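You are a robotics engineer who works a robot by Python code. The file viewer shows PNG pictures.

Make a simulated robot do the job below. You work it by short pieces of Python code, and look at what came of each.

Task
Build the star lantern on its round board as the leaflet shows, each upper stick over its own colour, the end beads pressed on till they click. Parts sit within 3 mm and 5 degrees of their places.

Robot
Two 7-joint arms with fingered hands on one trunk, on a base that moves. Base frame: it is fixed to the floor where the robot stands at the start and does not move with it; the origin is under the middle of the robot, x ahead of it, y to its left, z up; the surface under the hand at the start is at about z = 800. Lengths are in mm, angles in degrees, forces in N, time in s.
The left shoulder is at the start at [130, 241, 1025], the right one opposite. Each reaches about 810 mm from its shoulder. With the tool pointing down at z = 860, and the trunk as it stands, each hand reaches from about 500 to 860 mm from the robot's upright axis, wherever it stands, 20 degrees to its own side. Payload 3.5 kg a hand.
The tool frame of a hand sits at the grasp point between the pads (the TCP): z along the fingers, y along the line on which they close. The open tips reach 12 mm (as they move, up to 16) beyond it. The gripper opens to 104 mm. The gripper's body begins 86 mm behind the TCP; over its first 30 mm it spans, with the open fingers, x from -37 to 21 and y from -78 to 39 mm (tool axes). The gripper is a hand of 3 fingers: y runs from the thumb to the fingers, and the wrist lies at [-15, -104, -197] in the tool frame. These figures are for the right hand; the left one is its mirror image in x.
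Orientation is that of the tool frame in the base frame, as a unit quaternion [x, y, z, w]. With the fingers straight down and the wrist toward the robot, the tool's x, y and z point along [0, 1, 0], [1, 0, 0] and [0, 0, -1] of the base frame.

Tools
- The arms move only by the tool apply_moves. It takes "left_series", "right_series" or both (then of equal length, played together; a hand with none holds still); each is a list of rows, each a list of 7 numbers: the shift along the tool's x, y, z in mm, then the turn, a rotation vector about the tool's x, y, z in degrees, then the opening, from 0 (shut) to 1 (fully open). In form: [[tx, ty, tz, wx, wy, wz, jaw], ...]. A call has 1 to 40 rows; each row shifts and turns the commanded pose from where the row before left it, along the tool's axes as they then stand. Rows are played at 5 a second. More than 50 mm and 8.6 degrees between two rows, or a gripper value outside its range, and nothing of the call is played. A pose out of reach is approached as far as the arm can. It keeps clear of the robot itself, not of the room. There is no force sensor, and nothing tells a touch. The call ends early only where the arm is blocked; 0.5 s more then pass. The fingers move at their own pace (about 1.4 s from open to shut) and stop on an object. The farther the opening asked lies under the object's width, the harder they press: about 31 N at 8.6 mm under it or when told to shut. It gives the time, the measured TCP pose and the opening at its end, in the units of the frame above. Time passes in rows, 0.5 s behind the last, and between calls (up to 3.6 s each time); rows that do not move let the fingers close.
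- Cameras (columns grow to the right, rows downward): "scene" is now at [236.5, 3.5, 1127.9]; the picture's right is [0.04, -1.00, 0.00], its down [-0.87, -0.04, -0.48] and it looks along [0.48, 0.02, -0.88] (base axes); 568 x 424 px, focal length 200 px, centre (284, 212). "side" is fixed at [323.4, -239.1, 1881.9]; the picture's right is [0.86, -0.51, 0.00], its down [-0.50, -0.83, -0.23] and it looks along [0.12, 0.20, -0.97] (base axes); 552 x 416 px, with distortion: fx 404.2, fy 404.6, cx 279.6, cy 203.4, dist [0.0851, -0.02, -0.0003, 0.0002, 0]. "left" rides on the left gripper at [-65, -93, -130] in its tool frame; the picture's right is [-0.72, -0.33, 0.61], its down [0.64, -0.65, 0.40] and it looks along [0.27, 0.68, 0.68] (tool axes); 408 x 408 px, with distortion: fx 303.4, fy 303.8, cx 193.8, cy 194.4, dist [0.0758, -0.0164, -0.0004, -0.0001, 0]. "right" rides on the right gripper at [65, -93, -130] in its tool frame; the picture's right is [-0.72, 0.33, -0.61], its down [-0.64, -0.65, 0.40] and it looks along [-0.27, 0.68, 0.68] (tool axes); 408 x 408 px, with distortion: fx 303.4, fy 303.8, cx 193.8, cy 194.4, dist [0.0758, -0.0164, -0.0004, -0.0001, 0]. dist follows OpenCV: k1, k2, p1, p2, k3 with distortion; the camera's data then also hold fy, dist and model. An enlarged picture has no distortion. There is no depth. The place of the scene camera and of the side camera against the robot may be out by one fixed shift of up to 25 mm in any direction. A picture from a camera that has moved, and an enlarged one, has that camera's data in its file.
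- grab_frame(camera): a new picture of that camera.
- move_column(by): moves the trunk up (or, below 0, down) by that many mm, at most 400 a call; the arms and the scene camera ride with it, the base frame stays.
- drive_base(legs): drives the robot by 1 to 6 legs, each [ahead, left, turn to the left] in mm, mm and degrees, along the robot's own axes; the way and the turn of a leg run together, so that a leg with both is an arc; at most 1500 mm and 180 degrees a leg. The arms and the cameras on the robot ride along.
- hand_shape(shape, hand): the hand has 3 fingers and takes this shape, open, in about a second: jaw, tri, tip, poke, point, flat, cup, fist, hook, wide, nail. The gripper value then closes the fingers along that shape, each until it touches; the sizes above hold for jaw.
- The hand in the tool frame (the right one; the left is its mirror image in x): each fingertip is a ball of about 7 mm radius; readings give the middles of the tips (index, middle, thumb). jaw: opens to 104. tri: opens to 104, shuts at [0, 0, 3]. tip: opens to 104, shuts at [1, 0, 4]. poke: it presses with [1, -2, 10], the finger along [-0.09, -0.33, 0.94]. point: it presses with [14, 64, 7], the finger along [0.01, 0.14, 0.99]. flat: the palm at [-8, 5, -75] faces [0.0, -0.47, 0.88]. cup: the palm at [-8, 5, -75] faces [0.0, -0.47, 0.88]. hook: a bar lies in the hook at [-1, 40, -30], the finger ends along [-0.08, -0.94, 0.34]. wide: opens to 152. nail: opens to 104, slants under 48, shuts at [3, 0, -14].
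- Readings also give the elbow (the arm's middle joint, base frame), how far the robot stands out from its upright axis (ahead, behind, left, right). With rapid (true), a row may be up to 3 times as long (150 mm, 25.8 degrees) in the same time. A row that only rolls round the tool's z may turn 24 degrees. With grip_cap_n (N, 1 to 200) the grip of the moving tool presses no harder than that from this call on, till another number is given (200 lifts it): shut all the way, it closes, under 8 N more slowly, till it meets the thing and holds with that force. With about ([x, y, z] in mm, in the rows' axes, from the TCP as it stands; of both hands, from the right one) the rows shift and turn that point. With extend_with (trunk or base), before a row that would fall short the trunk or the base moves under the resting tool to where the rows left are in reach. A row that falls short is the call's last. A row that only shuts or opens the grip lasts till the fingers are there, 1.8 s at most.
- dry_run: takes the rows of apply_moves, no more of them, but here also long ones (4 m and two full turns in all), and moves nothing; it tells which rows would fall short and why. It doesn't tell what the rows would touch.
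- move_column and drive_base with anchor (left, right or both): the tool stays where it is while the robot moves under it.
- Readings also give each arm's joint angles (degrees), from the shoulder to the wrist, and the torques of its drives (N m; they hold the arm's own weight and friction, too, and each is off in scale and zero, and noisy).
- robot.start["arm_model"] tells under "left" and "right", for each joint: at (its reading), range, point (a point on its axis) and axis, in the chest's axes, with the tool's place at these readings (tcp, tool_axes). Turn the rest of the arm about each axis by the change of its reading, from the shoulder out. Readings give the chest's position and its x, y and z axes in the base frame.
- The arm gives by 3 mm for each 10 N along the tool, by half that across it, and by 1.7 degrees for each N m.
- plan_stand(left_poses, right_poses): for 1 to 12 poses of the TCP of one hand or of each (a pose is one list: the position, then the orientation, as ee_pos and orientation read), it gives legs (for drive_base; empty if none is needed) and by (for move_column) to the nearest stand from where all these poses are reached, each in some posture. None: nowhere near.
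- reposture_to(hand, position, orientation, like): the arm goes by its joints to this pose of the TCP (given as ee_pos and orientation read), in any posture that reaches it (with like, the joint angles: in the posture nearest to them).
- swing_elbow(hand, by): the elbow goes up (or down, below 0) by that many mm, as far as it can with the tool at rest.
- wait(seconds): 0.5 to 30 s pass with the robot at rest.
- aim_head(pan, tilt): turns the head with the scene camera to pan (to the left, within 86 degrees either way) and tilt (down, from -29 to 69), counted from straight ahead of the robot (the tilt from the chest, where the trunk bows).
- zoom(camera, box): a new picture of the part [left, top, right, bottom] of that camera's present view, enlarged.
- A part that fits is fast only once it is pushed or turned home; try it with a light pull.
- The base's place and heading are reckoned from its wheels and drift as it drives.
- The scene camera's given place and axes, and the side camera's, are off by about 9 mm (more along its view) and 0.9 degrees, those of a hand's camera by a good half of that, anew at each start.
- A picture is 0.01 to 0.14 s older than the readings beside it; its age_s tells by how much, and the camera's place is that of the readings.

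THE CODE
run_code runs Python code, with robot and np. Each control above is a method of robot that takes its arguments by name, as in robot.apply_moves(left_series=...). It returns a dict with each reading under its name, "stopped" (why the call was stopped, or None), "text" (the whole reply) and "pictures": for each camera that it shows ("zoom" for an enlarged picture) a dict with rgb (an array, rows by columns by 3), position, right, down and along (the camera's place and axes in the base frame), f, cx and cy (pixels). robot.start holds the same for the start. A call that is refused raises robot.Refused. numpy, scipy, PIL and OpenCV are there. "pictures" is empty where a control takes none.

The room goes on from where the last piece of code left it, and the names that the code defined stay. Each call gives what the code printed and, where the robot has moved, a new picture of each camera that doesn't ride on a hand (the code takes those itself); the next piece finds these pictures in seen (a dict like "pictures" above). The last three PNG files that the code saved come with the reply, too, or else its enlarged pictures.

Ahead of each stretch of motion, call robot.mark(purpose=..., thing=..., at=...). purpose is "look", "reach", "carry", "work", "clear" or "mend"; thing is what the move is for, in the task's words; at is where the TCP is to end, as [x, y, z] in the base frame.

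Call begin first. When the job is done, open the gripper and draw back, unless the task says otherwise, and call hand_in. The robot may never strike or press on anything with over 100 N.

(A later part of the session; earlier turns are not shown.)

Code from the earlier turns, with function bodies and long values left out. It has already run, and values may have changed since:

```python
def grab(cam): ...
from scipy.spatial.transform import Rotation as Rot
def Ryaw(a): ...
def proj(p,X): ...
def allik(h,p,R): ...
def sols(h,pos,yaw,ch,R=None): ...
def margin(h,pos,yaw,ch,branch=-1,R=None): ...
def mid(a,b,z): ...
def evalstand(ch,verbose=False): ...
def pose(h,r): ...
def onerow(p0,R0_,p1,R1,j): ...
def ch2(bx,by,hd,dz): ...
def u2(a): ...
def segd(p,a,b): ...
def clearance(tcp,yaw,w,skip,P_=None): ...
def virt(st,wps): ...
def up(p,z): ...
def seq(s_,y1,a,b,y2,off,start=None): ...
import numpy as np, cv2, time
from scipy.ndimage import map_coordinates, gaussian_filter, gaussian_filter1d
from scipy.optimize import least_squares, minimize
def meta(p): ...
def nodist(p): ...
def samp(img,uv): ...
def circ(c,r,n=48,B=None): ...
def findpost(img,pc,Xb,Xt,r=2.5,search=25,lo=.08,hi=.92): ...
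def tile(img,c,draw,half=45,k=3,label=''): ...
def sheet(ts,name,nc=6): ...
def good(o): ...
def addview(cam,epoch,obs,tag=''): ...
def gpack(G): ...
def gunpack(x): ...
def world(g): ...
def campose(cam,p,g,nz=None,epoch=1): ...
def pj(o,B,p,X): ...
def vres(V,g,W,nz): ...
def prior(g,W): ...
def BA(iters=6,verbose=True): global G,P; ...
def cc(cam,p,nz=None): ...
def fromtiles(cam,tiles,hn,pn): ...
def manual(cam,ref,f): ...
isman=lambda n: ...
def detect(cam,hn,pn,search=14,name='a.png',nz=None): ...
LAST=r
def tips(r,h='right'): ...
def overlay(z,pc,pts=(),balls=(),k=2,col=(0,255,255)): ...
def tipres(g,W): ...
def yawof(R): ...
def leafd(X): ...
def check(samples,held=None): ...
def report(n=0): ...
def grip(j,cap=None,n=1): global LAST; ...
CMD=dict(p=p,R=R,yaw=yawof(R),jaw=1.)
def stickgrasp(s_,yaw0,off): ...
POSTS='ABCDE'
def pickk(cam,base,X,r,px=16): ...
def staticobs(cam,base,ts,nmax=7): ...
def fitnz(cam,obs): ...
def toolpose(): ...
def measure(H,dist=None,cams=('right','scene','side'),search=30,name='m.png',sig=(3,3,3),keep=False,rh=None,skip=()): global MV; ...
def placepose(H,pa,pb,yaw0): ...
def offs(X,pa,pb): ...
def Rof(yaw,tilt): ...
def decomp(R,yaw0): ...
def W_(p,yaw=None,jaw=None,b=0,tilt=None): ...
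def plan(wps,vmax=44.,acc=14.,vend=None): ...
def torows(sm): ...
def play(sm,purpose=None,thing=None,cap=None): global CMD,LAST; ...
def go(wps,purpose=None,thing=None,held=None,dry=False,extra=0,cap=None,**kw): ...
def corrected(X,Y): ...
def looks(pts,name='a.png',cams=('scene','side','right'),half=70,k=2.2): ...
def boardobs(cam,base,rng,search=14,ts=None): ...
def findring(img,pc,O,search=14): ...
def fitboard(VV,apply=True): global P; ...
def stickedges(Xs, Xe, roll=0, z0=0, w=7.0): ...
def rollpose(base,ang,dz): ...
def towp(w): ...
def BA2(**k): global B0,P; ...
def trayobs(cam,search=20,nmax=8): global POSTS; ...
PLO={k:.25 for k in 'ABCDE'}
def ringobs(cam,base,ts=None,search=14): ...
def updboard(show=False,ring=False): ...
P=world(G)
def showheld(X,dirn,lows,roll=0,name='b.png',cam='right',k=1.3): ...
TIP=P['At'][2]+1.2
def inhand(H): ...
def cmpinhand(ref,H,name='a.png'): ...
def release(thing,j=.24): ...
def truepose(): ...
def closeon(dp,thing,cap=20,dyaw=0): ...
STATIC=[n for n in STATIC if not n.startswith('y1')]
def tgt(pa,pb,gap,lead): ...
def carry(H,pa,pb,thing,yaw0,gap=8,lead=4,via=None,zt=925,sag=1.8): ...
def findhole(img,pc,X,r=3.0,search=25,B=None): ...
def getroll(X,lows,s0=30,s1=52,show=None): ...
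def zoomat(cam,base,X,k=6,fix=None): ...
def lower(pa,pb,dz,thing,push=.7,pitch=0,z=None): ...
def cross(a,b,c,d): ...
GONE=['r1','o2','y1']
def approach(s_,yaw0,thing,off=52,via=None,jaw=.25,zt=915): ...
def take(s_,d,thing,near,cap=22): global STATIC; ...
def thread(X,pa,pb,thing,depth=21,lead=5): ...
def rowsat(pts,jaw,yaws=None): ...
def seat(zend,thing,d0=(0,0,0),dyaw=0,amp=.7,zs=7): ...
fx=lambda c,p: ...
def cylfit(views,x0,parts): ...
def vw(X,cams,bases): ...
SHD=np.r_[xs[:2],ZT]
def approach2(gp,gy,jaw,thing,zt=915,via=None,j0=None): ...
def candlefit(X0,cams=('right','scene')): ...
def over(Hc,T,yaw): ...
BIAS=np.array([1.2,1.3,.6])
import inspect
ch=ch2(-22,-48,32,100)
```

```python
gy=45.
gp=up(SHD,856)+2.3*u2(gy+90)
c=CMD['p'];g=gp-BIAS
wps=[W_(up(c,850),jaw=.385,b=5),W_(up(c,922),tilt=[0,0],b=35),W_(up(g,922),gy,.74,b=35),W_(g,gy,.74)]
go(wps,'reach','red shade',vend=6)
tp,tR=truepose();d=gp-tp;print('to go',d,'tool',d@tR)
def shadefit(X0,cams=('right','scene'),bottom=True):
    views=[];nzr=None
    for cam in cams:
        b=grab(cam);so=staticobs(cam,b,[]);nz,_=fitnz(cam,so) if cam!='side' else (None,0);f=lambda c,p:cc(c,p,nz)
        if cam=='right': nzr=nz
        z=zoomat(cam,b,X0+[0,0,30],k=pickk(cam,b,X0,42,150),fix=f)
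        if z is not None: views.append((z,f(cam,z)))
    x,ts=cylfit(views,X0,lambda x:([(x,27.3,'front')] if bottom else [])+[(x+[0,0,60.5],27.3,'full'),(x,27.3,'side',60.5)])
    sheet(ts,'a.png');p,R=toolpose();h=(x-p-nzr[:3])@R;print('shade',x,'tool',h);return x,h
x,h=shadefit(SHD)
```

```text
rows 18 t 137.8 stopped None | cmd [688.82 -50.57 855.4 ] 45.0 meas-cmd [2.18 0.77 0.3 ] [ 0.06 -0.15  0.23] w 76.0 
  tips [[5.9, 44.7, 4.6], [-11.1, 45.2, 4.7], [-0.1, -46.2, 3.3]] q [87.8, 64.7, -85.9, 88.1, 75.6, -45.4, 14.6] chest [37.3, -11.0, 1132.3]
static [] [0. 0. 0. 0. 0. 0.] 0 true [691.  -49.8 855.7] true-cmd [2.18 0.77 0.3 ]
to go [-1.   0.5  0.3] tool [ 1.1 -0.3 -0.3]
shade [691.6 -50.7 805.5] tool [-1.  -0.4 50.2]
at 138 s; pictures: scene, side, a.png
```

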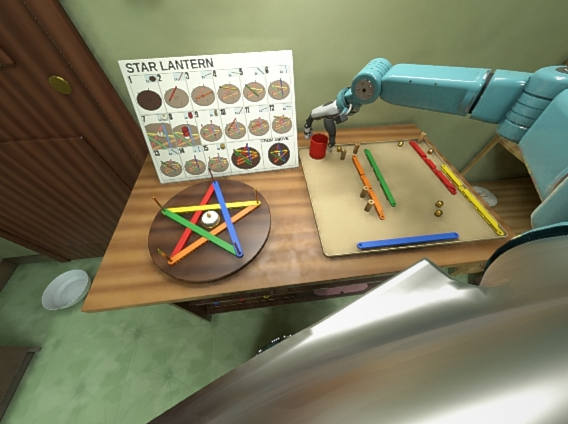

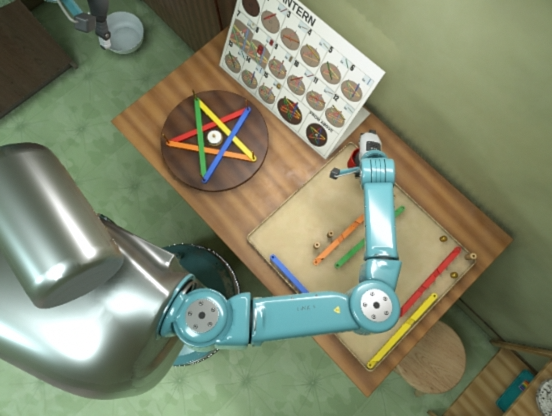

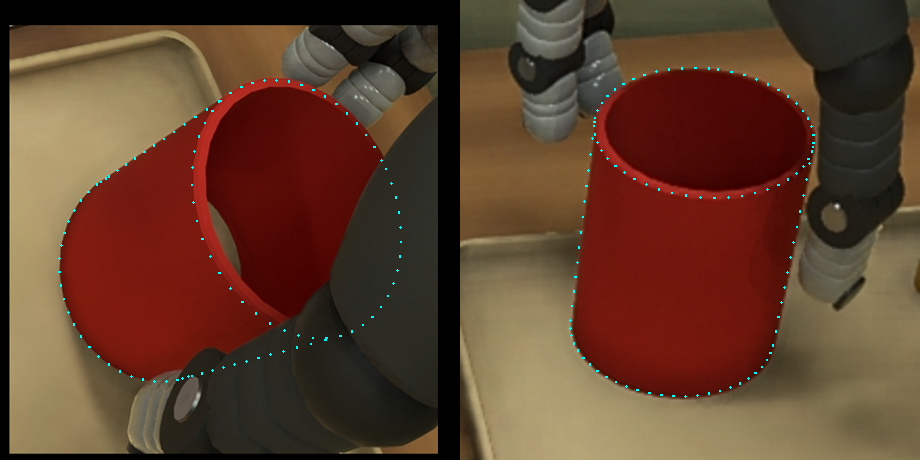

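```python
VV,xb=updboard(ring=True)
print(P['O'])
closeon(np.array([-0.8,0.6,0]),'red shade',cap=10)
x,h=shadefit(SHD)
Hs=h.copy()
py=83.
T=over(Hs,up(P['O'],856),py)
c=CMD['p']
wps=[W_(up(c,935),b=50),W_([575,-40,952],55,b=110),W_(up(T,952),py,b=35),W_(T,py)]
r=go(wps,'carry','red shade',held=(-30,28),dry=True)
print(T)
```

```text
[['B', 'C', 'D', 'E', 'O'], ['A', 'B', 'C', 'D', 'E', 'O', 's1', 'o1f', 's2', 'g1f', 's3', 's4', 'g1n', 'o1n']]
board shift [-0.06  0.1   0.  ] sd [0.1  0.22 0.04] max 1.8 [array([-0., -0.,  0.,  0., -0., -0.]), array([ 0.03,  0.3 ,  0.02, -0.  ,  0.02, -0.02])]
[392.2 218.7 820.9]
rows 3 t 139.9 stopped None | cmd [688.02 -49.97 855.4 ] 45.0 meas-cmd [2.58 0.47 0.7 ] [ 0.17 -0.19  0.23] w 47.0 
  tips [[7.3, 31.1, 3.5], [-11.0, 29.8, 4.3], [0.5, -31.7, 2.9]] q [87.8, 64.7, -85.8, 88.3, 75.5, -45.4, 14.8] chest [37.3, -11.0, 1132.4]
shade [691.  -50.  805.8] tool [-0.7 -0.3 50.3]
DRY 15 every row is in reach [ 39.9 126.  132.   26.3  43.5]
[390.3 217.8 905.7]
at 140 s; pictures: scene, side, a.png
```

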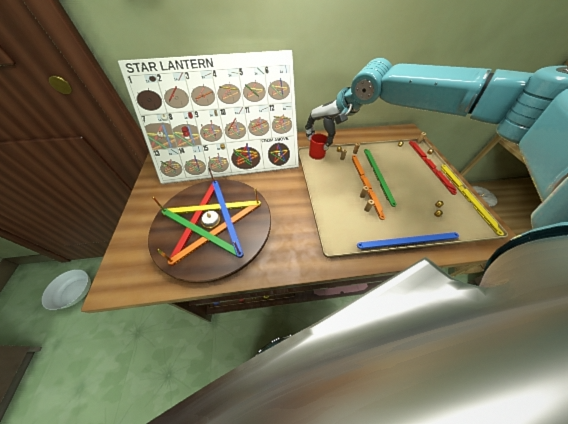

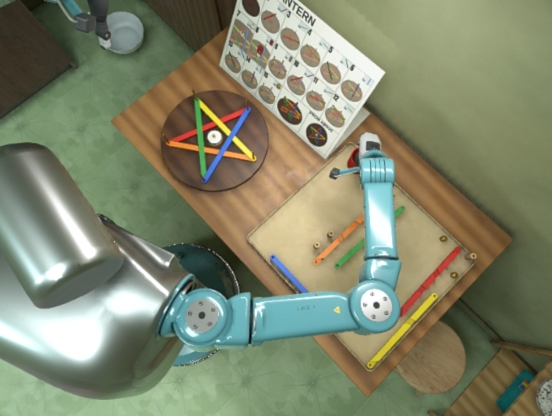

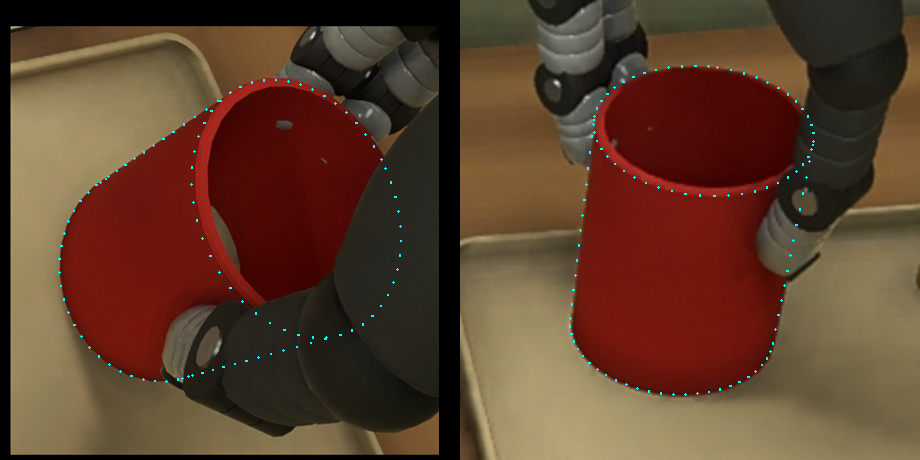

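```python
T=over(Hs,up(P['O'],841),py)
wps=[W_(up(c,935),b=50),W_([575,-40,952],55,b=110),W_(up(T,952),py,b=35),W_(T,py)]
go(wps,'carry','red shade',held=(-30,28),vend=6)
p,R=toolpose()
x,h=shadefit(p+R@Hs)
print(x-P['O'])
```

```text
rows 18 t 144.0 stopped None | cmd [390.33 217.82 890.69] 83.0 meas-cmd [2.17 0.98 0.11] [ 0.23 -0.01 -0.11] w 46.7 
  tips [[7.0, 29.6, 3.9], [-11.0, 29.8, 4.3], [0.5, -31.7, 2.9]] q [93.0, 27.7, -88.0, 109.1, 61.6, -59.0, 36.1] chest [37.6, -10.1, 1131.3]
shade [393.4 218.1 839.7] tool [-1.1 -1.  51.1]
[ 1.2 -0.7 18.8]
at 144 s; pictures: scene, side, a.png
```

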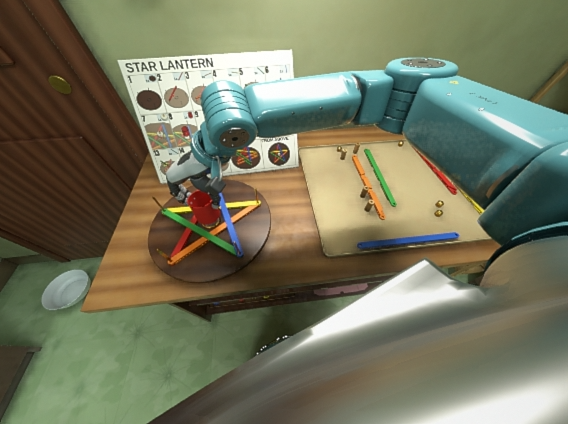

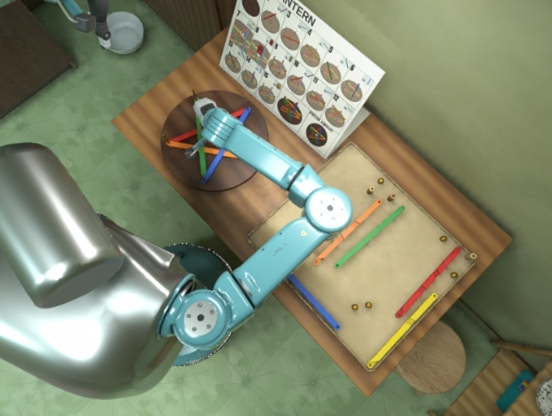

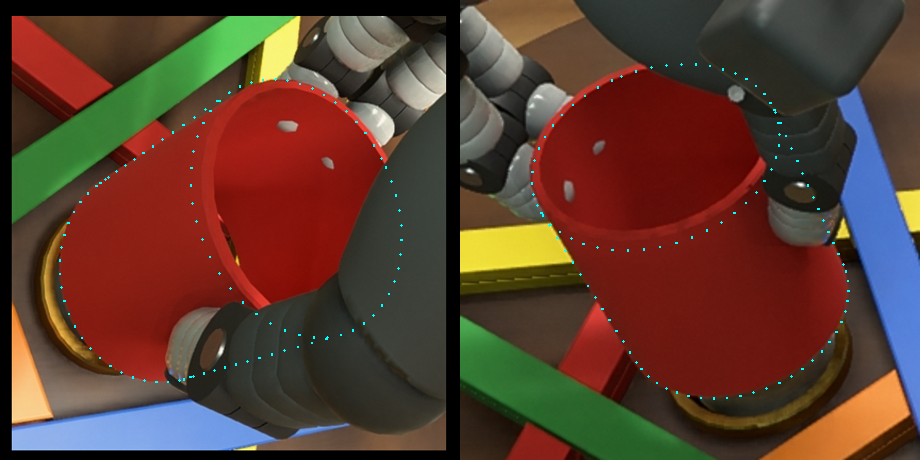

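```python
def axisR(t): return Rot.from_rotvec(np.radians([t[0],t[1],0])).as_matrix()
def tubecurves(x,pc,r_,h_,kinds,rin=None):
    c=x[:3];A=axisR(x[3:5]);out=[]
    v=(pc['position']-c)@A;a0=np.arctan2(v[1],v[0])
    def circ(r,z,a): return proj(pc,c+np.c_[r*np.cos(a),r*np.sin(a),z+0*a]@A.T)
    if 'b' in kinds: out.append(circ(r_,0,a0+np.linspace(-1.4,1.4,25)))
    if 't' in kinds: out.append(circ(r_,h_,a0+np.linspace(-3.1,3.1,50)))
    if 'i' in kinds: out.append(circ(rin,h_,a0+np.linspace(-3.1,3.1,50)))
    if 's' in kinds:
        for sg in (1,-1):
            a=a0+sg*np.arccos(r_/np.linalg.norm(v[:2]));zz=np.linspace(0,h_,14)
            out.append(proj(pc,c+np.c_[r_*np.cos(a)+0*zz,r_*np.sin(a)+0*zz,zz]@A.T))
    return out
def tubefit(views,x0,r_,h_,kinds='btsi',rin=None,starts=None,pivot=None,sig=1.,prior=None):
    ims=[]
    for z,pc in views:
        im=gaussian_filter(np.log(z['rgb']+12.),(sig,sig,0));ims.append((np.gradient(im,axis=1),np.gradient(im,axis=0),pc))
    def sc(x):
        s=0
        for gx,gy,pc in ims:
            for q in tubecurves(x,pc,r_,h_,kinds,rin):
                d=np.gradient(q,axis=0);n=np.c_[-d[:,1],d[:,0]]/np.linalg.norm(d,axis=1)[:,None]
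                s+=np.sqrt(np.linalg.norm(samp(gx,q)*n[:,:1]+samp(gy,q)*n[:,1:],axis=1)+1e-4).sum()
        return s-(prior(x) if prior else 0)
    x0=np.array(x0,float);pv=h_*.75 if pivot is None else pivot;pt=x0[:3]+axisR(x0[3:5])[:,2]*pv
    cand=[]
    rs=np.random.RandomState(0)
    for i in range(starts or 1500):
        t=x0[3:5]+rs.randn(2)*4;cand.append(np.r_[pt+rs.randn(3)*1.2-axisR(t)[:,2]*pv,t])
    cand.append(x0);cand.sort(key=lambda x:-sc(x));best=None
    for x in cand[:4]:
        for st in (.8,.3): x=minimize(lambda x:-sc(x),x,method='Nelder-Mead',options=dict(initial_simplex=np.vstack([x,x+st*np.eye(5)]),xatol=.01,maxfev=500)).x
        if best is None or sc(x)>sc(best): best=x
    x=best;ts=[]
    for z,pc in views:
        q=np.vstack(tubecurves(x,pc,r_,h_,kinds,rin));hf=int(np.ptp(q,axis=0).max()*.65)+8;ts.append(tile(z['rgb'],(q.max(0)+q.min(0))/2,[(q,(0,255,255))],half=hf,k=230/hf))
    return x,ts
def getviews(X,rad,px,cams):
    views=[];nzr=np.zeros(6)
    for cam in cams:
        b=grab(cam);so=staticobs(cam,b,[]);nz,e=fitnz(cam,so) if cam!='side' else (None,0);f=lambda c,p:cc(c,p,nz)
        if cam=='right': nzr=nz
        print(cam,[o[1] for o in so],None if nz is None else nz.round(2),round(e,1))
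        z=zoomat(cam,b,X,k=pickk(cam,b,X,rad,px),fix=f)
        if z is not None: views.append((z,f(cam,z)))
    return views,nzr
views,nzr=getviews(x+[0,0,30],42,150,('right','scene'))
xs,ts=tubefit(views,np.r_[x,0,0],27.3,60.5,rin=25.2)
sheet(ts,'a.png');print(xs, xs[:3]-P['O'])
```

```text
right ['B', 'D'] [-0.1  0.2  0.   0.   0.1  0. ] 0.5
scene ['B', 'C', 'D', 'E', 'b2f', 's4', 's3', 'o1n', 's1', 'g1n', 'o1f'] [ 0.   0.2  0.   0.   0.  -0. ] 1.7
[392.5 217.6 841.1  -0.8   2.3] [ 0.4 -1.1 20.2]
at 144 s; pictures: a.png
```

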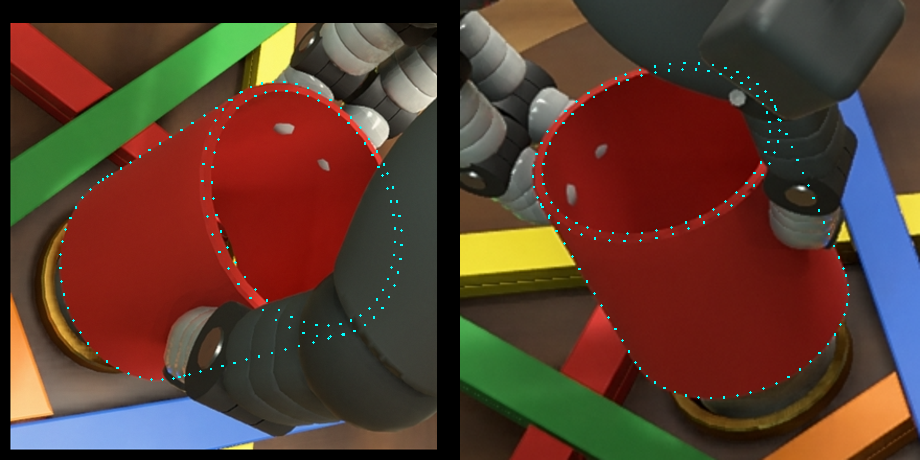

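```python
c=CMD['p']+[-2.3,0.4,0];t=np.array([.8,-2.3])
go([W_(c+[0,0,-10],tilt=t,b=4),W_(c+[0,0,-23.9],tilt=t)],'carry','red shade',acc=3,vmax=6)
X0=np.r_[P['O'][:2],817.2]
views,nzr=getviews(X0+[0,0,30],42,150,('right','scene'))
xs,ts=tubefit(views,np.r_[X0,0,0],27.3,60.5,rin=25.2)
sheet(ts,'a.png');print(xs, xs[:3]-P['O'])
```

```text
rows 7 t 145.8 stopped None | cmd [388.03 218.22 866.79] 83.0 meas-cmd [1.97 0.98 0.41] [-0.02  0.07 -0.11] w 47.6 
  tips [[5.1, 30.5, 3.4], [-10.7, 29.6, 3.4], [0.5, -31.7, 2.9]] q [91.2, 27.2, -90.8, 110.0, 55.0, -57.8, 39.1] chest [37.5, -10.1, 1131.3]
right ['A', 'B', 'D'] [ 1.2 -0.3  0.   0.1  0.1 -0. ] 1.7
scene ['B', 'C', 'D', 'E', 'b2f', 's4', 's3', 'o1n', 's1', 'g1n', 's2'] [-0.   0.2 -0.1 -0.   0.  -0. ] 1.9
[391.5 218.8 819.2   1.1  -0.8] [-0.6  0.1 -1.7]
at 146 s; pictures: scene, side, a.png
```

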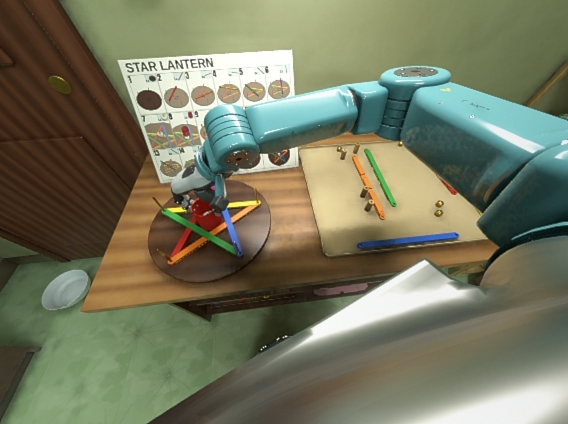

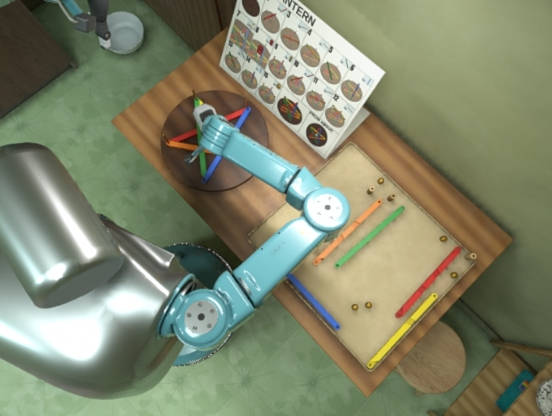

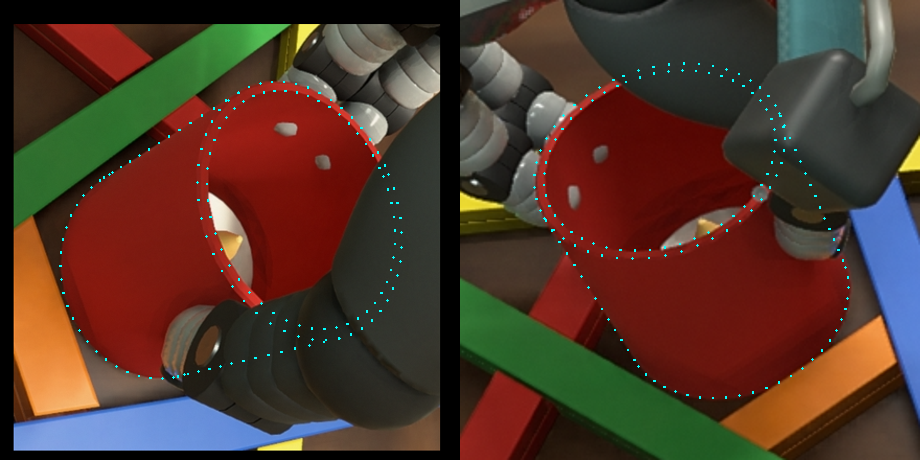

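```python
play(rowsat([CMD['p']+[0,0,-1.8]],0),'carry','red shade')
release('red shade',.6)
views,nzr=getviews(X0+[0,0,30],42,150,('right','scene'))
xs,ts=tubefit(views,np.r_[X0,0,0],27.3,60.5,rin=25.2)
sheet(ts,'a.png');print(xs, xs[:3]-P['O'])
```

```text
rows 1 t 146.3 stopped None | cmd [388.03 218.22 864.99] 83.0 meas-cmd [1.97 0.58 0.61] [-0.01  0.07 -0.22] w 47.7 
  tips [[5.1, 30.5, 3.4], [-10.7, 29.6, 3.4], [0.5, -31.7, 2.9]] q [91.0, 27.2, -90.9, 110.0, 54.8, -57.7, 39.1] chest [37.6, -10.1, 1131.4]
rows 1 t 147.5 stopped None | cmd [388.03 218.22 864.99] 83.0 meas-cmd [1.57 0.68 0.51] [-0.02  0.07 -0.11] w 61.1 
  tips [[6.1, 38.3, 3.8], [-11.4, 37.6, 3.0], [0.9, -38.8, 3.2]] q [91.0, 27.2, -90.9, 110.0, 54.7, -57.6, 39.1] chest [37.6, -10.1, 1131.3]
right ['A', 'B', 'D'] [ 1.6 -0.1 -0.   0.1  0.  -0. ] 1.6
scene ['B', 'C', 'D', 'E', 'b2f', 's4', 's3', 'o1n', 's1', 'g1n', 's2'] [-0.   0.3  0.  -0.   0.  -0. ] 1.8
[390.7 218.3 816.6  -0.3   0.5] [-1.5 -0.5 -4.3]
at 148 s; pictures: scene, side, a.png
```

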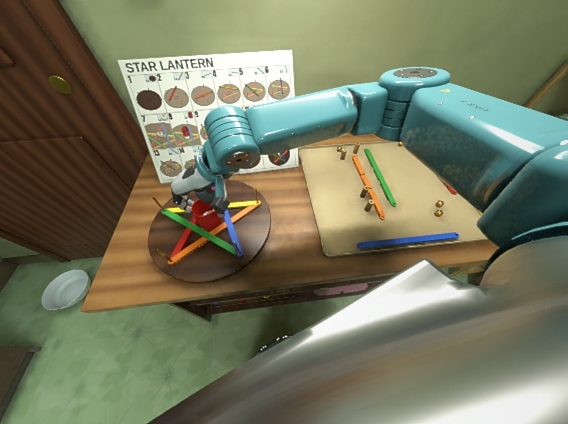

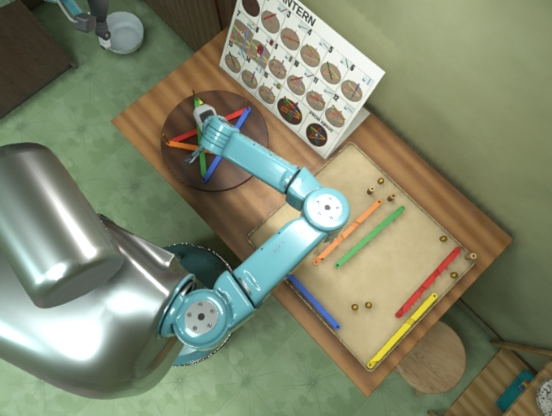

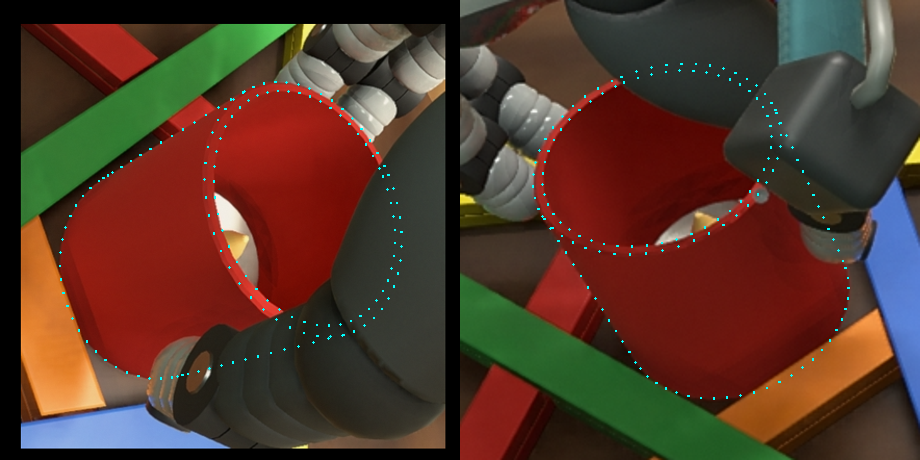

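```python
ys=list(range(-40,161,20))
print('     ',ys)
for k in POSTS:
    print(k,[int(min(margin('right',up(P[k+'t'],z),y,ch)[0] for z in (857,925))) for y in ys])
for k in ['s1','s2','s3','s4','s5','k1','k2','k3','k4','k5']:
    print(k,[int(min(margin('right',up(P[k],z),y,ch)[0] for z in (820,925))) for y in ys])
print(LAST['pictures'].keys(), seen['scene']['position'])
looks([P[k]-[0,0,17] for k in ['s3','s4','s1']],cams=('scene','side'),half=70,k=2)
```

```text
[-40, -20, 0, 20, 40, 60, 80, 100, 120, 140, 160]
A [10, 19, 28, 36, 42, 46, 47, 44, 37, 16, -1]
B [-1, -1, 5, 11, 19, 25, 31, 34, 34, 30, 24]
C [13, 24, 24, 18, 16, 18, 24, 32, 41, 42, 33]
D [-1, -1, 2, 11, 19, 24, 27, 26, 20, -1, -1]
E [-1, 3, 14, 10, 4, 2, 4, 10, 17, 26, 35]
s1 [24, 32, 37, 40, 46, 55, 48, 36, 23, -1, -1]
s2 [28, 35, 46, 50, 58, 54, 42, 22, -1, -1, -1]
s3 [5, 0, -1, 2, 7, 15, 24, 33, 35, 29, 25]
s4 [-1, -1, -1, -1, -1, 5, 14, 22, 28, 31, 27]
s5 [46, 48, 39, -1, -1, -1, -1, -1, -1, -1, -1]
k1 [27, 36, 45, 52, 58, 57, 44, 19, -1, -1, -1]
k2 [39, 49, 57, 55, 35, -1, -1, -1, -1, -1, -1]
k3 [49, 53, 52, 52, 26, -1, -1, -1, -1, -1, -1]
k4 [5, 6, 11, 18, 27, 24, 26, 29, 24, 20, 21]
k5 [-1, -1, 4, 11, 19, 23, 21, 28, 26, 23, 23]
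dict_keys([]) [ 158.9   13.2 1243.6]
at 148 s; pictures: a.png
```

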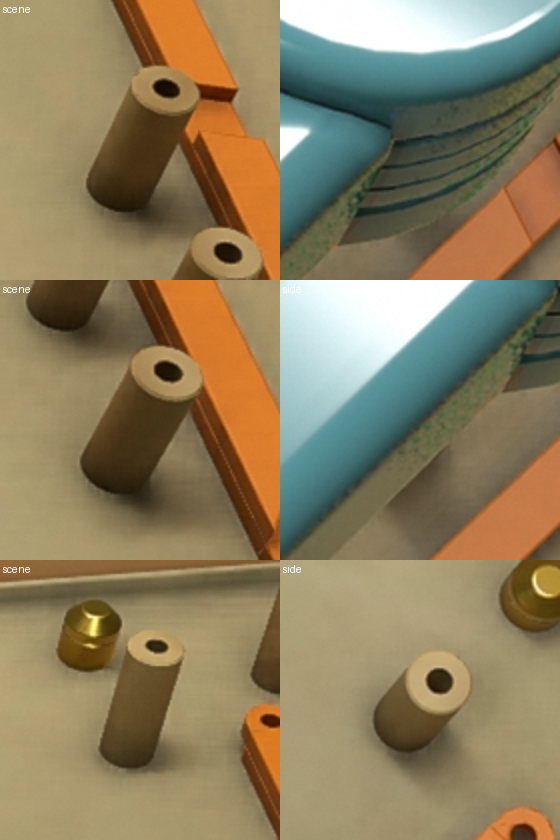

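```python
ZS=928
def sp_go(s,gy,via=None,zc=905,j=.29,thing='spacer'):
    gp=up(P[s],835.6)+2.5*u2(gy+90)-1.2*u2(gy);c=CMD['p'];g=gp-BIAS
    wps=[W_(up(c,zc),jaw=CMD['jaw'],b=8),W_(up(c,ZS),tilt=[0,0],b=22)]+(via or [])+[W_(up(g,905),gy,j,b=42),W_(g,gy,j)]
    go(wps,'reach',thing,vend=6)
    return gp
def spfit(X0,cams=('right','scene'),t0=(0,0),name='a.png',prior=None):
    views,nzr=getviews(X0+[0,0,17],22,110,cams)
    x,ts=tubefit(views,np.r_[X0,t0],7.,35.,kinds='btsi',rin=3.,pivot=27,prior=prior)
    sheet(ts,name);p,R=toolpose();p=p+nzr[:3];R=Rot.from_rotvec(np.radians(nzr[3:])).as_matrix()@R
    top=x[:3]+axisR(x[3:5])[:,2]*35
    with np.printoptions(precision=2): print('foot',x[:3],'tilt',x[3:],'top',top,'| tool foot',(x[:3]-p)@R,'top',(top-p)@R,'true-cmd',p-CMD['p'])
    return x,(x[:3]-p)@R,(top-p)@R,R
gp=sp_go('s4',112.)
x,hb,ht,R=spfit(P['s4']-[0,0,35])
```

```text
rows 18 t 151.4 stopped None | cmd [ 466.83 -184.92  835.  ] 112.0 meas-cmd [ 1.37  0.82 -1.9 ] [ 0.11  0.02 -0.21] w 32.0 
  tips [[6.3, 21.2, 4.1], [-11.3, 22.3, 3.2], [0.1, -22.7, 2.6]] q [83.3, 96.4, -92.9, 115.3, 121.4, -56.3, -77.7] chest [37.6, -10.1, 1131.3]
right ['B', 'E', 's4', 'o1n'] [ 0.2 -0.5 -0.3 -0.   0.   0.1] 1.0
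scene ['A', 'B', 'C', 'D', 'E', 'o1n', 'g1n', 'b2f', 'b2n', 's1', 's2', 'g1f'] [ 0.   0.2  0.   0.   0.  -0. ] 2.1
foot [ 469.55 -181.71  804.64] tilt [-0.15  0.47] top [ 469.84 -181.61  839.64] | tool foot [-2.09  2.21 28.13] top [-2.4   2.25 -6.87] true-cmd [ 1.62  0.33 -2.23]
at 151 s; pictures: scene, side, a.png
```

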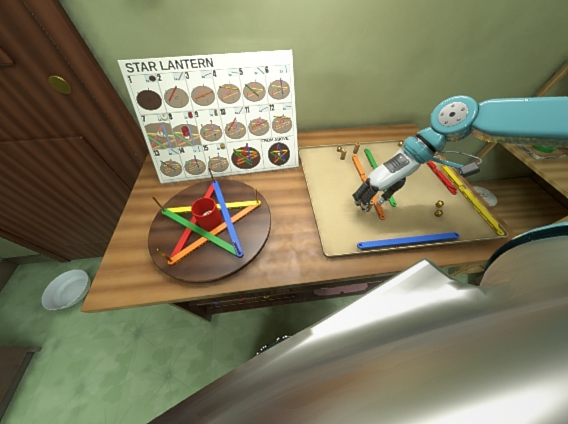

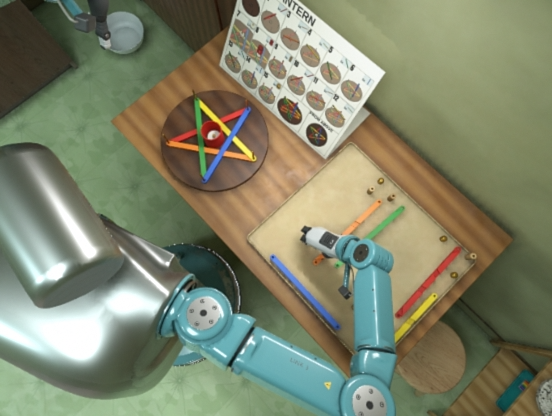

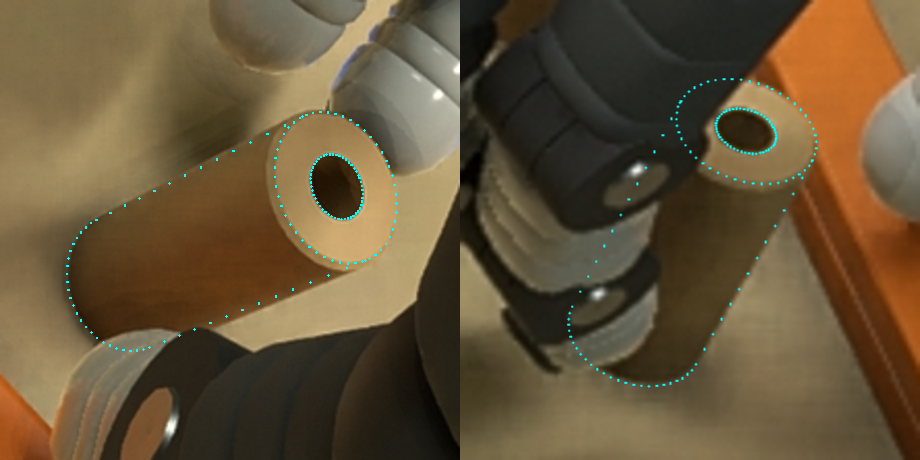

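```python
def tubecurves(x,pc,r_,h_,kinds,rin=None):
    c=x[:3];A=axisR(x[3:5]);out=[];chf=.6 if r_==7. else 0
    v=(pc['position']-c)@A;a0=np.arctan2(v[1],v[0])
    def circ(r,z,a): return proj(pc,c+np.c_[r*np.cos(a),r*np.sin(a),z+0*a]@A.T)
    if 'b' in kinds: out.append(circ(r_,chf,a0+np.linspace(-1.4,1.4,25)))
    if 't' in kinds: out.append(circ(r_,h_-chf,a0+np.linspace(-3.1,3.1,50)))
    if 'i' in kinds: out.append(circ(rin,h_,a0+np.linspace(-3.1,3.1,50)))
    if 's' in kinds:
        for sg in (1,-1):
            a=a0+sg*np.arccos(r_/np.linalg.norm(v[:2]));zz=np.linspace(1,h_-1,20)
            out.append(proj(pc,c+np.c_[r_*np.cos(a)+0*zz,r_*np.sin(a)+0*zz,zz]@A.T))
    return out
def sp_close(s,ht,R,cap=7):
    global STATIC
    e=np.array([ht[0]+2.5,ht[1]-1.3,0]);d=R@e;d[2]=0;print('shift',d)
    STATIC=[n for n in STATIC if n!=s];GONE.append(s)
    closeon(d,'spacer',cap=cap)
    return spfit(P[s]-[0,0,35])
x,hb,ht,R=sp_close('s4',ht,R)
```

```text
shift [-0.4  0.8  0. ]
rows 3 t 153.5 stopped None | cmd [ 466.38 -184.07  835.  ] 112.0 meas-cmd [ 1.12  0.87 -0.4 ] [ 0.11  0.02 -0.32] w 6.9 
  tips [[5.1, 6.1, 4.0], [-11.4, 8.0, 3.3], [1.5, -12.8, 2.1]] q [83.2, 96.3, -92.8, 115.4, 121.3, -56.2, -77.5] chest [37.6, -10.1, 1131.3]
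right ['B', 'E', 'o1n', 's3', 'g1n'] [ 0.3 -0.2  1.   0.  -0.  -0. ] 1.1
scene ['B', 'C', 'D', 'E', 'o1n', 'g1n', 'b2f', 'b2n', 'o1f', 's1', 's2'] [ 0.   0.2  0.1  0.   0.  -0. ] 2.0
foot [ 470.67 -185.08  804.91] tilt [-4.03  3.31] top [ 472.69 -182.63  839.77] | tool foot [-2.07 -2.69 30.72] top [-4.88 -1.07 -4.13] true-cmd [1.38 0.65 0.64]
at 154 s; pictures: scene, side, a.png
```

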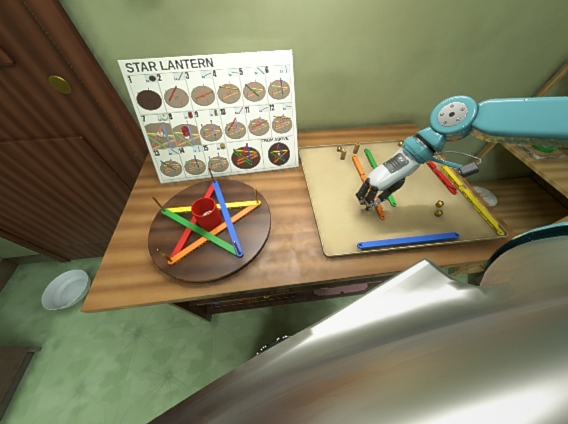

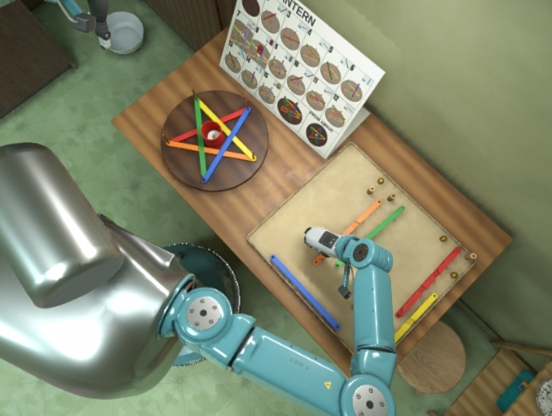

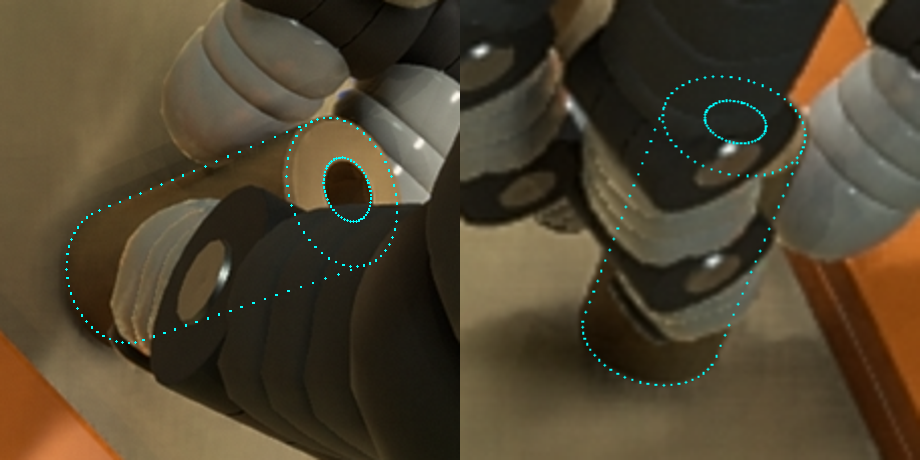

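```python
def sp_pose(hb,ht,foot,yaw):
    v=Ryaw(yaw)@(ht-hb);v/=np.linalg.norm(v);w=np.cross(v,[0,0,1.]);t=np.degrees(w/np.linalg.norm(w)*np.arcsin(np.linalg.norm(w)))[:2]
    return foot-axisR(t)@Ryaw(yaw)@hb,t
def sp_carry(k,hb,ht,yaw,via=None,gap=5,thing='spacer'):
    T,t=sp_pose(hb,ht,up(P[k+'t'],TIP+gap),yaw);T=T-BIAS;c=CMD['p']
    wps=[W_(up(c,ZS+6),b=45)]+(via or [])+[W_(up(T,ZS+10),yaw,tilt=t,b=16),W_(T,yaw,tilt=t)]
    go(wps,'carry',thing,vend=5)
    p,R=toolpose();print('conv',np.abs(CMD['R']-axisR(t)@Ryaw(yaw)).max())
    return spfit(p+R@hb)
updboard()
x,hb,ht,R=sp_carry('B',hb,ht,108.)
print('off',x[:3]-P['Bt'])
```

```text
[['B', 'C', 'D', 'E'], ['B', 'C', 'D', 'E', 'o1n', 'g1n', 'b2f', 'b2n', 'o1f', 's1', 's2', 'g1f']]
board shift [ 0.05 -0.06  0.02] sd [0.11 0.25 0.05] max 1.6 [array([-0.,  0., -0.,  0.,  0., -0.]), array([ 0.07,  0.28, -0.04, -0.  ,  0.02, -0.02])]
rows 20 t 157.8 stopped None | cmd [272.59 269.08 916.35] 108.0 meas-cmd [3.01 1.02 0.65] [ 0.11 -0.1  -0.15] w 4.3 
  tips [[6.4, 5.2, 2.9], [-12.2, 7.8, 4.2], [-0.1, -12.4, 2.5]] q [95.3, 12.3, -88.0, 107.9, 65.7, -56.8, 23.2] chest [37.8, -12.0, 1133.4]
conv 4.440892098500626e-16
right ['B', 'D'] [ 0.5 -0.5  0.   0.   0.  -0.1] 0.6
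scene ['B', 'C', 'E', 'b2f', 's3', 'o1n', 's1', 'g1n', 's2', 'b2n'] [ 0.   0.1 -0.2  0.   0.  -0. ] 2.0
foot [280.72 270.17 887.06] tilt [-0.21  0.35] top [280.93 270.3  922.06] | tool foot [-2.12 -2.35 30.14] top [-5.23 -0.61 -4.68] true-cmd [3.48 0.55 0.65]
off [ 2.2 -0.4  6.9]
at 158 s; pictures: scene, side, a.png
```

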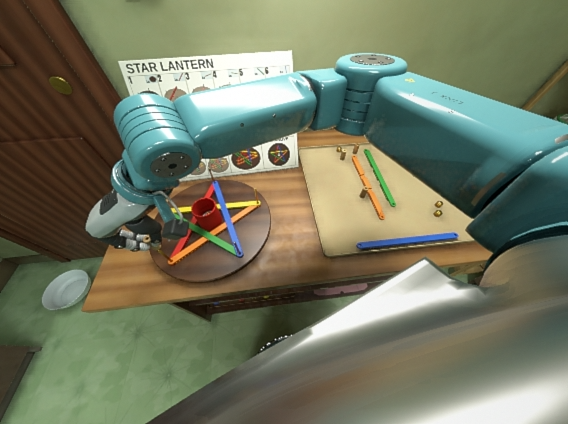

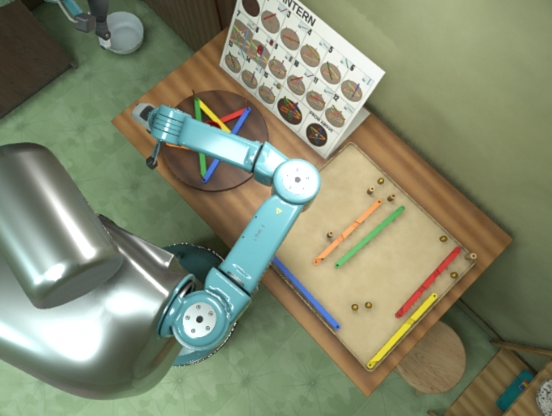

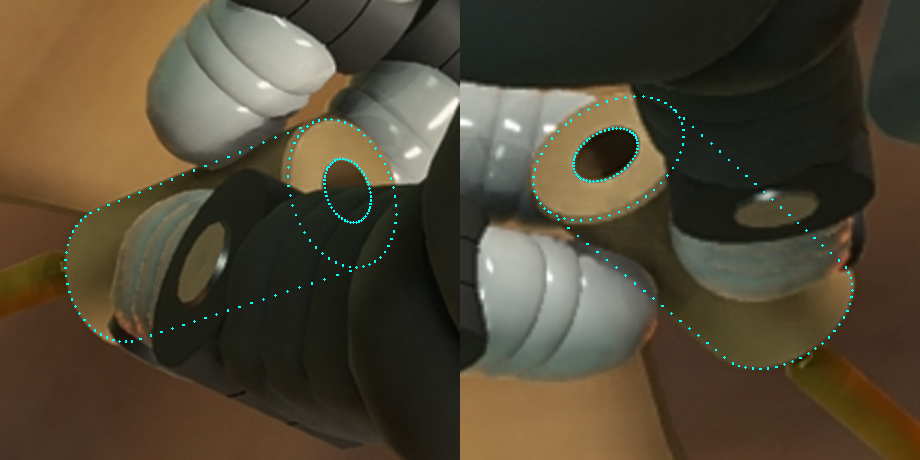

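```python
def sp_down(k,x,hb,ht,R,depth=14,thing='spacer'):
    p=x[:3]-R@hb
    dt=-x[3:5] if np.linalg.norm(x[3:5])>.8 else np.zeros(2)
    e=up(P[k+'t'],x[2])-(p+axisR(dt)@R@hb);e[2]=0
    c=CMD['p']+e;t=CMD['tilt']+dt;dz=x[2]-TIP
    print('corr',e,dt)
    pts=[c+[0,0,-min(1.5,dz/3)],c+[0,0,-dz+1.5],c+[0,0,-dz-2],c+[0,0,-dz-7],c+[0,0,-dz-depth]]
    play(np.array([np.r_[q,CMD['yaw'],0,t] for q in pts]),'carry',thing)
    return spfit(up(P[k+'t'],TIP-depth))
x,hb,ht,R=sp_down('B',x,hb,ht,R)
print('off',x[:3]-P['Bt'])
```

```text
corr [-2.2  0.4  0. ] [0. 0.]
rows 5 t 159.2 stopped None | cmd [270.36 269.48 896.7 ] 108.0 meas-cmd [ 2.54  0.02 -0.5 ] [ 0.11 -0.1  -0.15] w 4.3 
  tips [[6.4, 5.2, 2.9], [-12.2, 7.8, 4.2], [-0.1, -12.4, 2.5]] q [93.0, 12.0, -89.5, 107.5, 62.7, -55.7, 23.7] chest [37.8, -12.1, 1133.4]
right ['D'] [ 0.7 -0.6  0.   0.   0.  -0.1] 0.6
scene ['C', 'E', 'b2f', 's3', 'o1n', 'g1n', 's1', 'b2n'] [-0.   0.  -0.1  0.   0.   0. ] 1.8
foot [277.49 270.18 866.78] tilt [-1.66  2.46] top [278.99 271.2  901.73] | tool foot [-1.66 -1.37 29.63] top [-6.25  0.82 -5.  ] true-cmd [ 3.27 -0.6  -0.5 ]
off [ -1.   -0.4 -13.4]
at 159 s; pictures: scene, side, a.png
```

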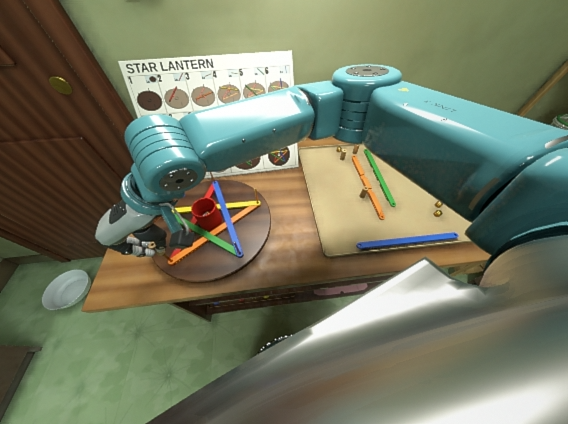

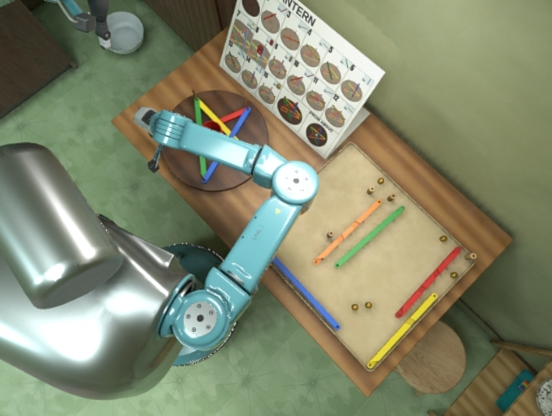

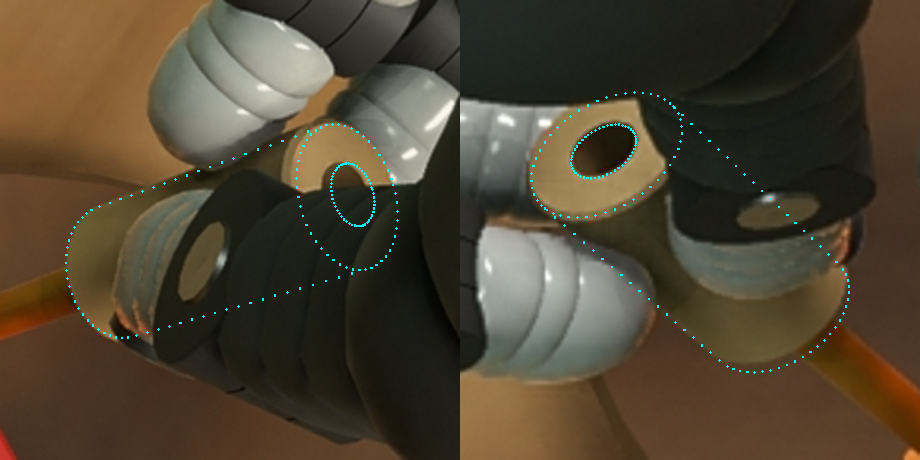

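```python
def sp_finish(k,zfoot,thing='spacer'):
    c=CMD['p'];go([W_(c+[0,0,-(zfoot-827.0)])],'carry',thing,acc=5,vmax=12,vend=4)
    release(thing,.24)
    return spfit(up(P[k+'t'],826.2))
x,hb,ht,R=sp_finish('B',866.8)
```

```text
rows 6 t 160.8 stopped None | cmd [270.36 269.48 856.9 ] 108.0 meas-cmd [2.34 1.72 0.6 ] [ 0.11 -0.1  -0.15] w 5.0 
  tips [[6.4, 5.2, 2.9], [-11.4, 8.5, 4.8], [-0.6, -13.1, 2.8]] q [88.5, 11.9, -92.2, 105.9, 57.5, -53.0, 23.5] chest [37.8, -12.1, 1133.4]
rows 1 t 162.2 stopped None | cmd [270.36 269.48 856.9 ] 108.0 meas-cmd [2.34 1.72 0.7 ] [ 0.11 -0.1  -0.15] w 25.4 
  tips [[6.7, 19.7, 2.6], [-12.1, 19.7, 4.2], [0.7, -20.5, 3.1]] q [88.5, 12.0, -92.2, 105.9, 57.5, -53.0, 23.5] chest [37.8, -12.1, 1133.4]
right ['D'] [-0.   0.   0.   0.   0.1  0. ] 0.4
scene ['C', 'E', 'b2f', 's3', 'o1n', 'g1n', 'b2n'] [-0.1  0.  -0.1  0.   0.   0. ] 1.4
foot [278.14 270.76 826.2 ] tilt [0.13 0.25] top [278.29 270.68 861.2 ] | tool foot [-2.47 -3.64 31.57] top [-5.45 -2.06 -3.27] true-cmd [2.33 1.73 0.7 ]
at 162 s; pictures: scene, side, a.png
```

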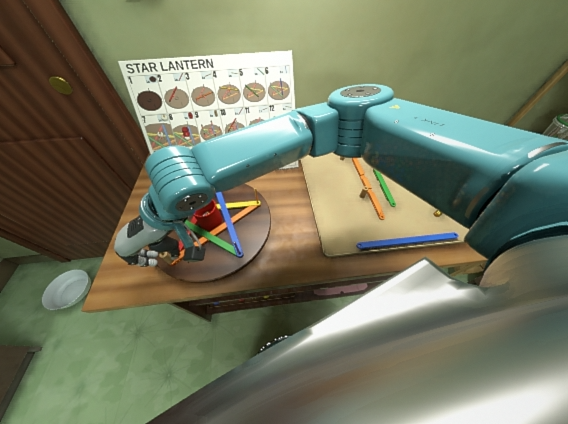

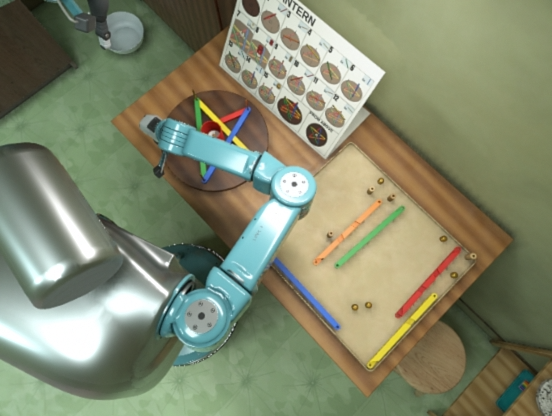

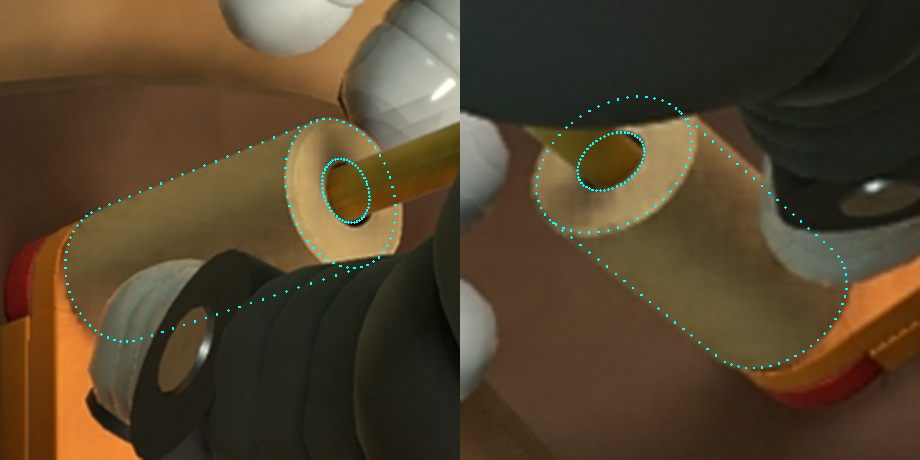

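```python
PLO['B']=.74
def sp_go(s,gy,via=None,zc=900,j=.29,thing='spacer'):
    gp=up(P[s],834.6)+3.6*u2(gy+90)-0.*u2(gy);c=CMD['p'];g=gp-BIAS
    wps=[W_(up(c,zc),jaw=CMD['jaw'],b=8),W_(up(c,ZS),tilt=[0,0],b=24)]+(via or [])+[W_(up(g,905),gy,j,b=42),W_(g,gy,j)]
    go(wps,'reach',thing,vend=6)
    return spfit(P[s]-[0,0,35])
def sp_close(s,ht,R,cap=6):
    global STATIC
    e=np.array([ht[0]+3.7,ht[1]-0.,0]);d=R@e;d[2]=0;print('shift',d)
    STATIC=[n for n in STATIC if n!=s];GONE.append(s)
    closeon(d,'spacer',cap=cap)
    return spfit(P[s]-[0,0,35])
x,hb,ht,R=sp_go('s3',108.)
```

```text
rows 20 t 166.6 stopped None | cmd [ 512.24 -178.27  834.  ] 108.0 meas-cmd [ 1.76  1.27 -1.  ] [ 0.26 -0.19 -0.17] w 31.0 
  tips [[6.8, 22.3, 3.8], [-10.2, 21.7, 3.9], [0.2, -23.7, 3.4]] q [76.1, 90.9, -83.8, 105.9, 123.3, -57.2, -77.3] chest [37.9, -11.4, 1131.8]
right ['A', 'C', 'D', 's3', 'o1n', 'b2f', 's1'] [-0.8  0.5 -1.5 -0.1  0.1  0. ] 3.2
scene ['A', 'B', 'C', 'D', 'E', 's3', 'o1n', 'g1n', 'b2f', 's1', 's2', 'b2n'] [ 0.1  0.2 -0.   0.   0.  -0. ] 1.7
foot [ 516.36 -176.18  804.48] tilt [-0.57  1.04] top [ 517.   -175.83  839.47] | tool foot [-2.99 -0.71 27.06] top [-3.81 -0.48 -7.93] true-cmd [ 1.    1.76 -2.47]
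at 167 s; pictures: scene, side, a.png
```

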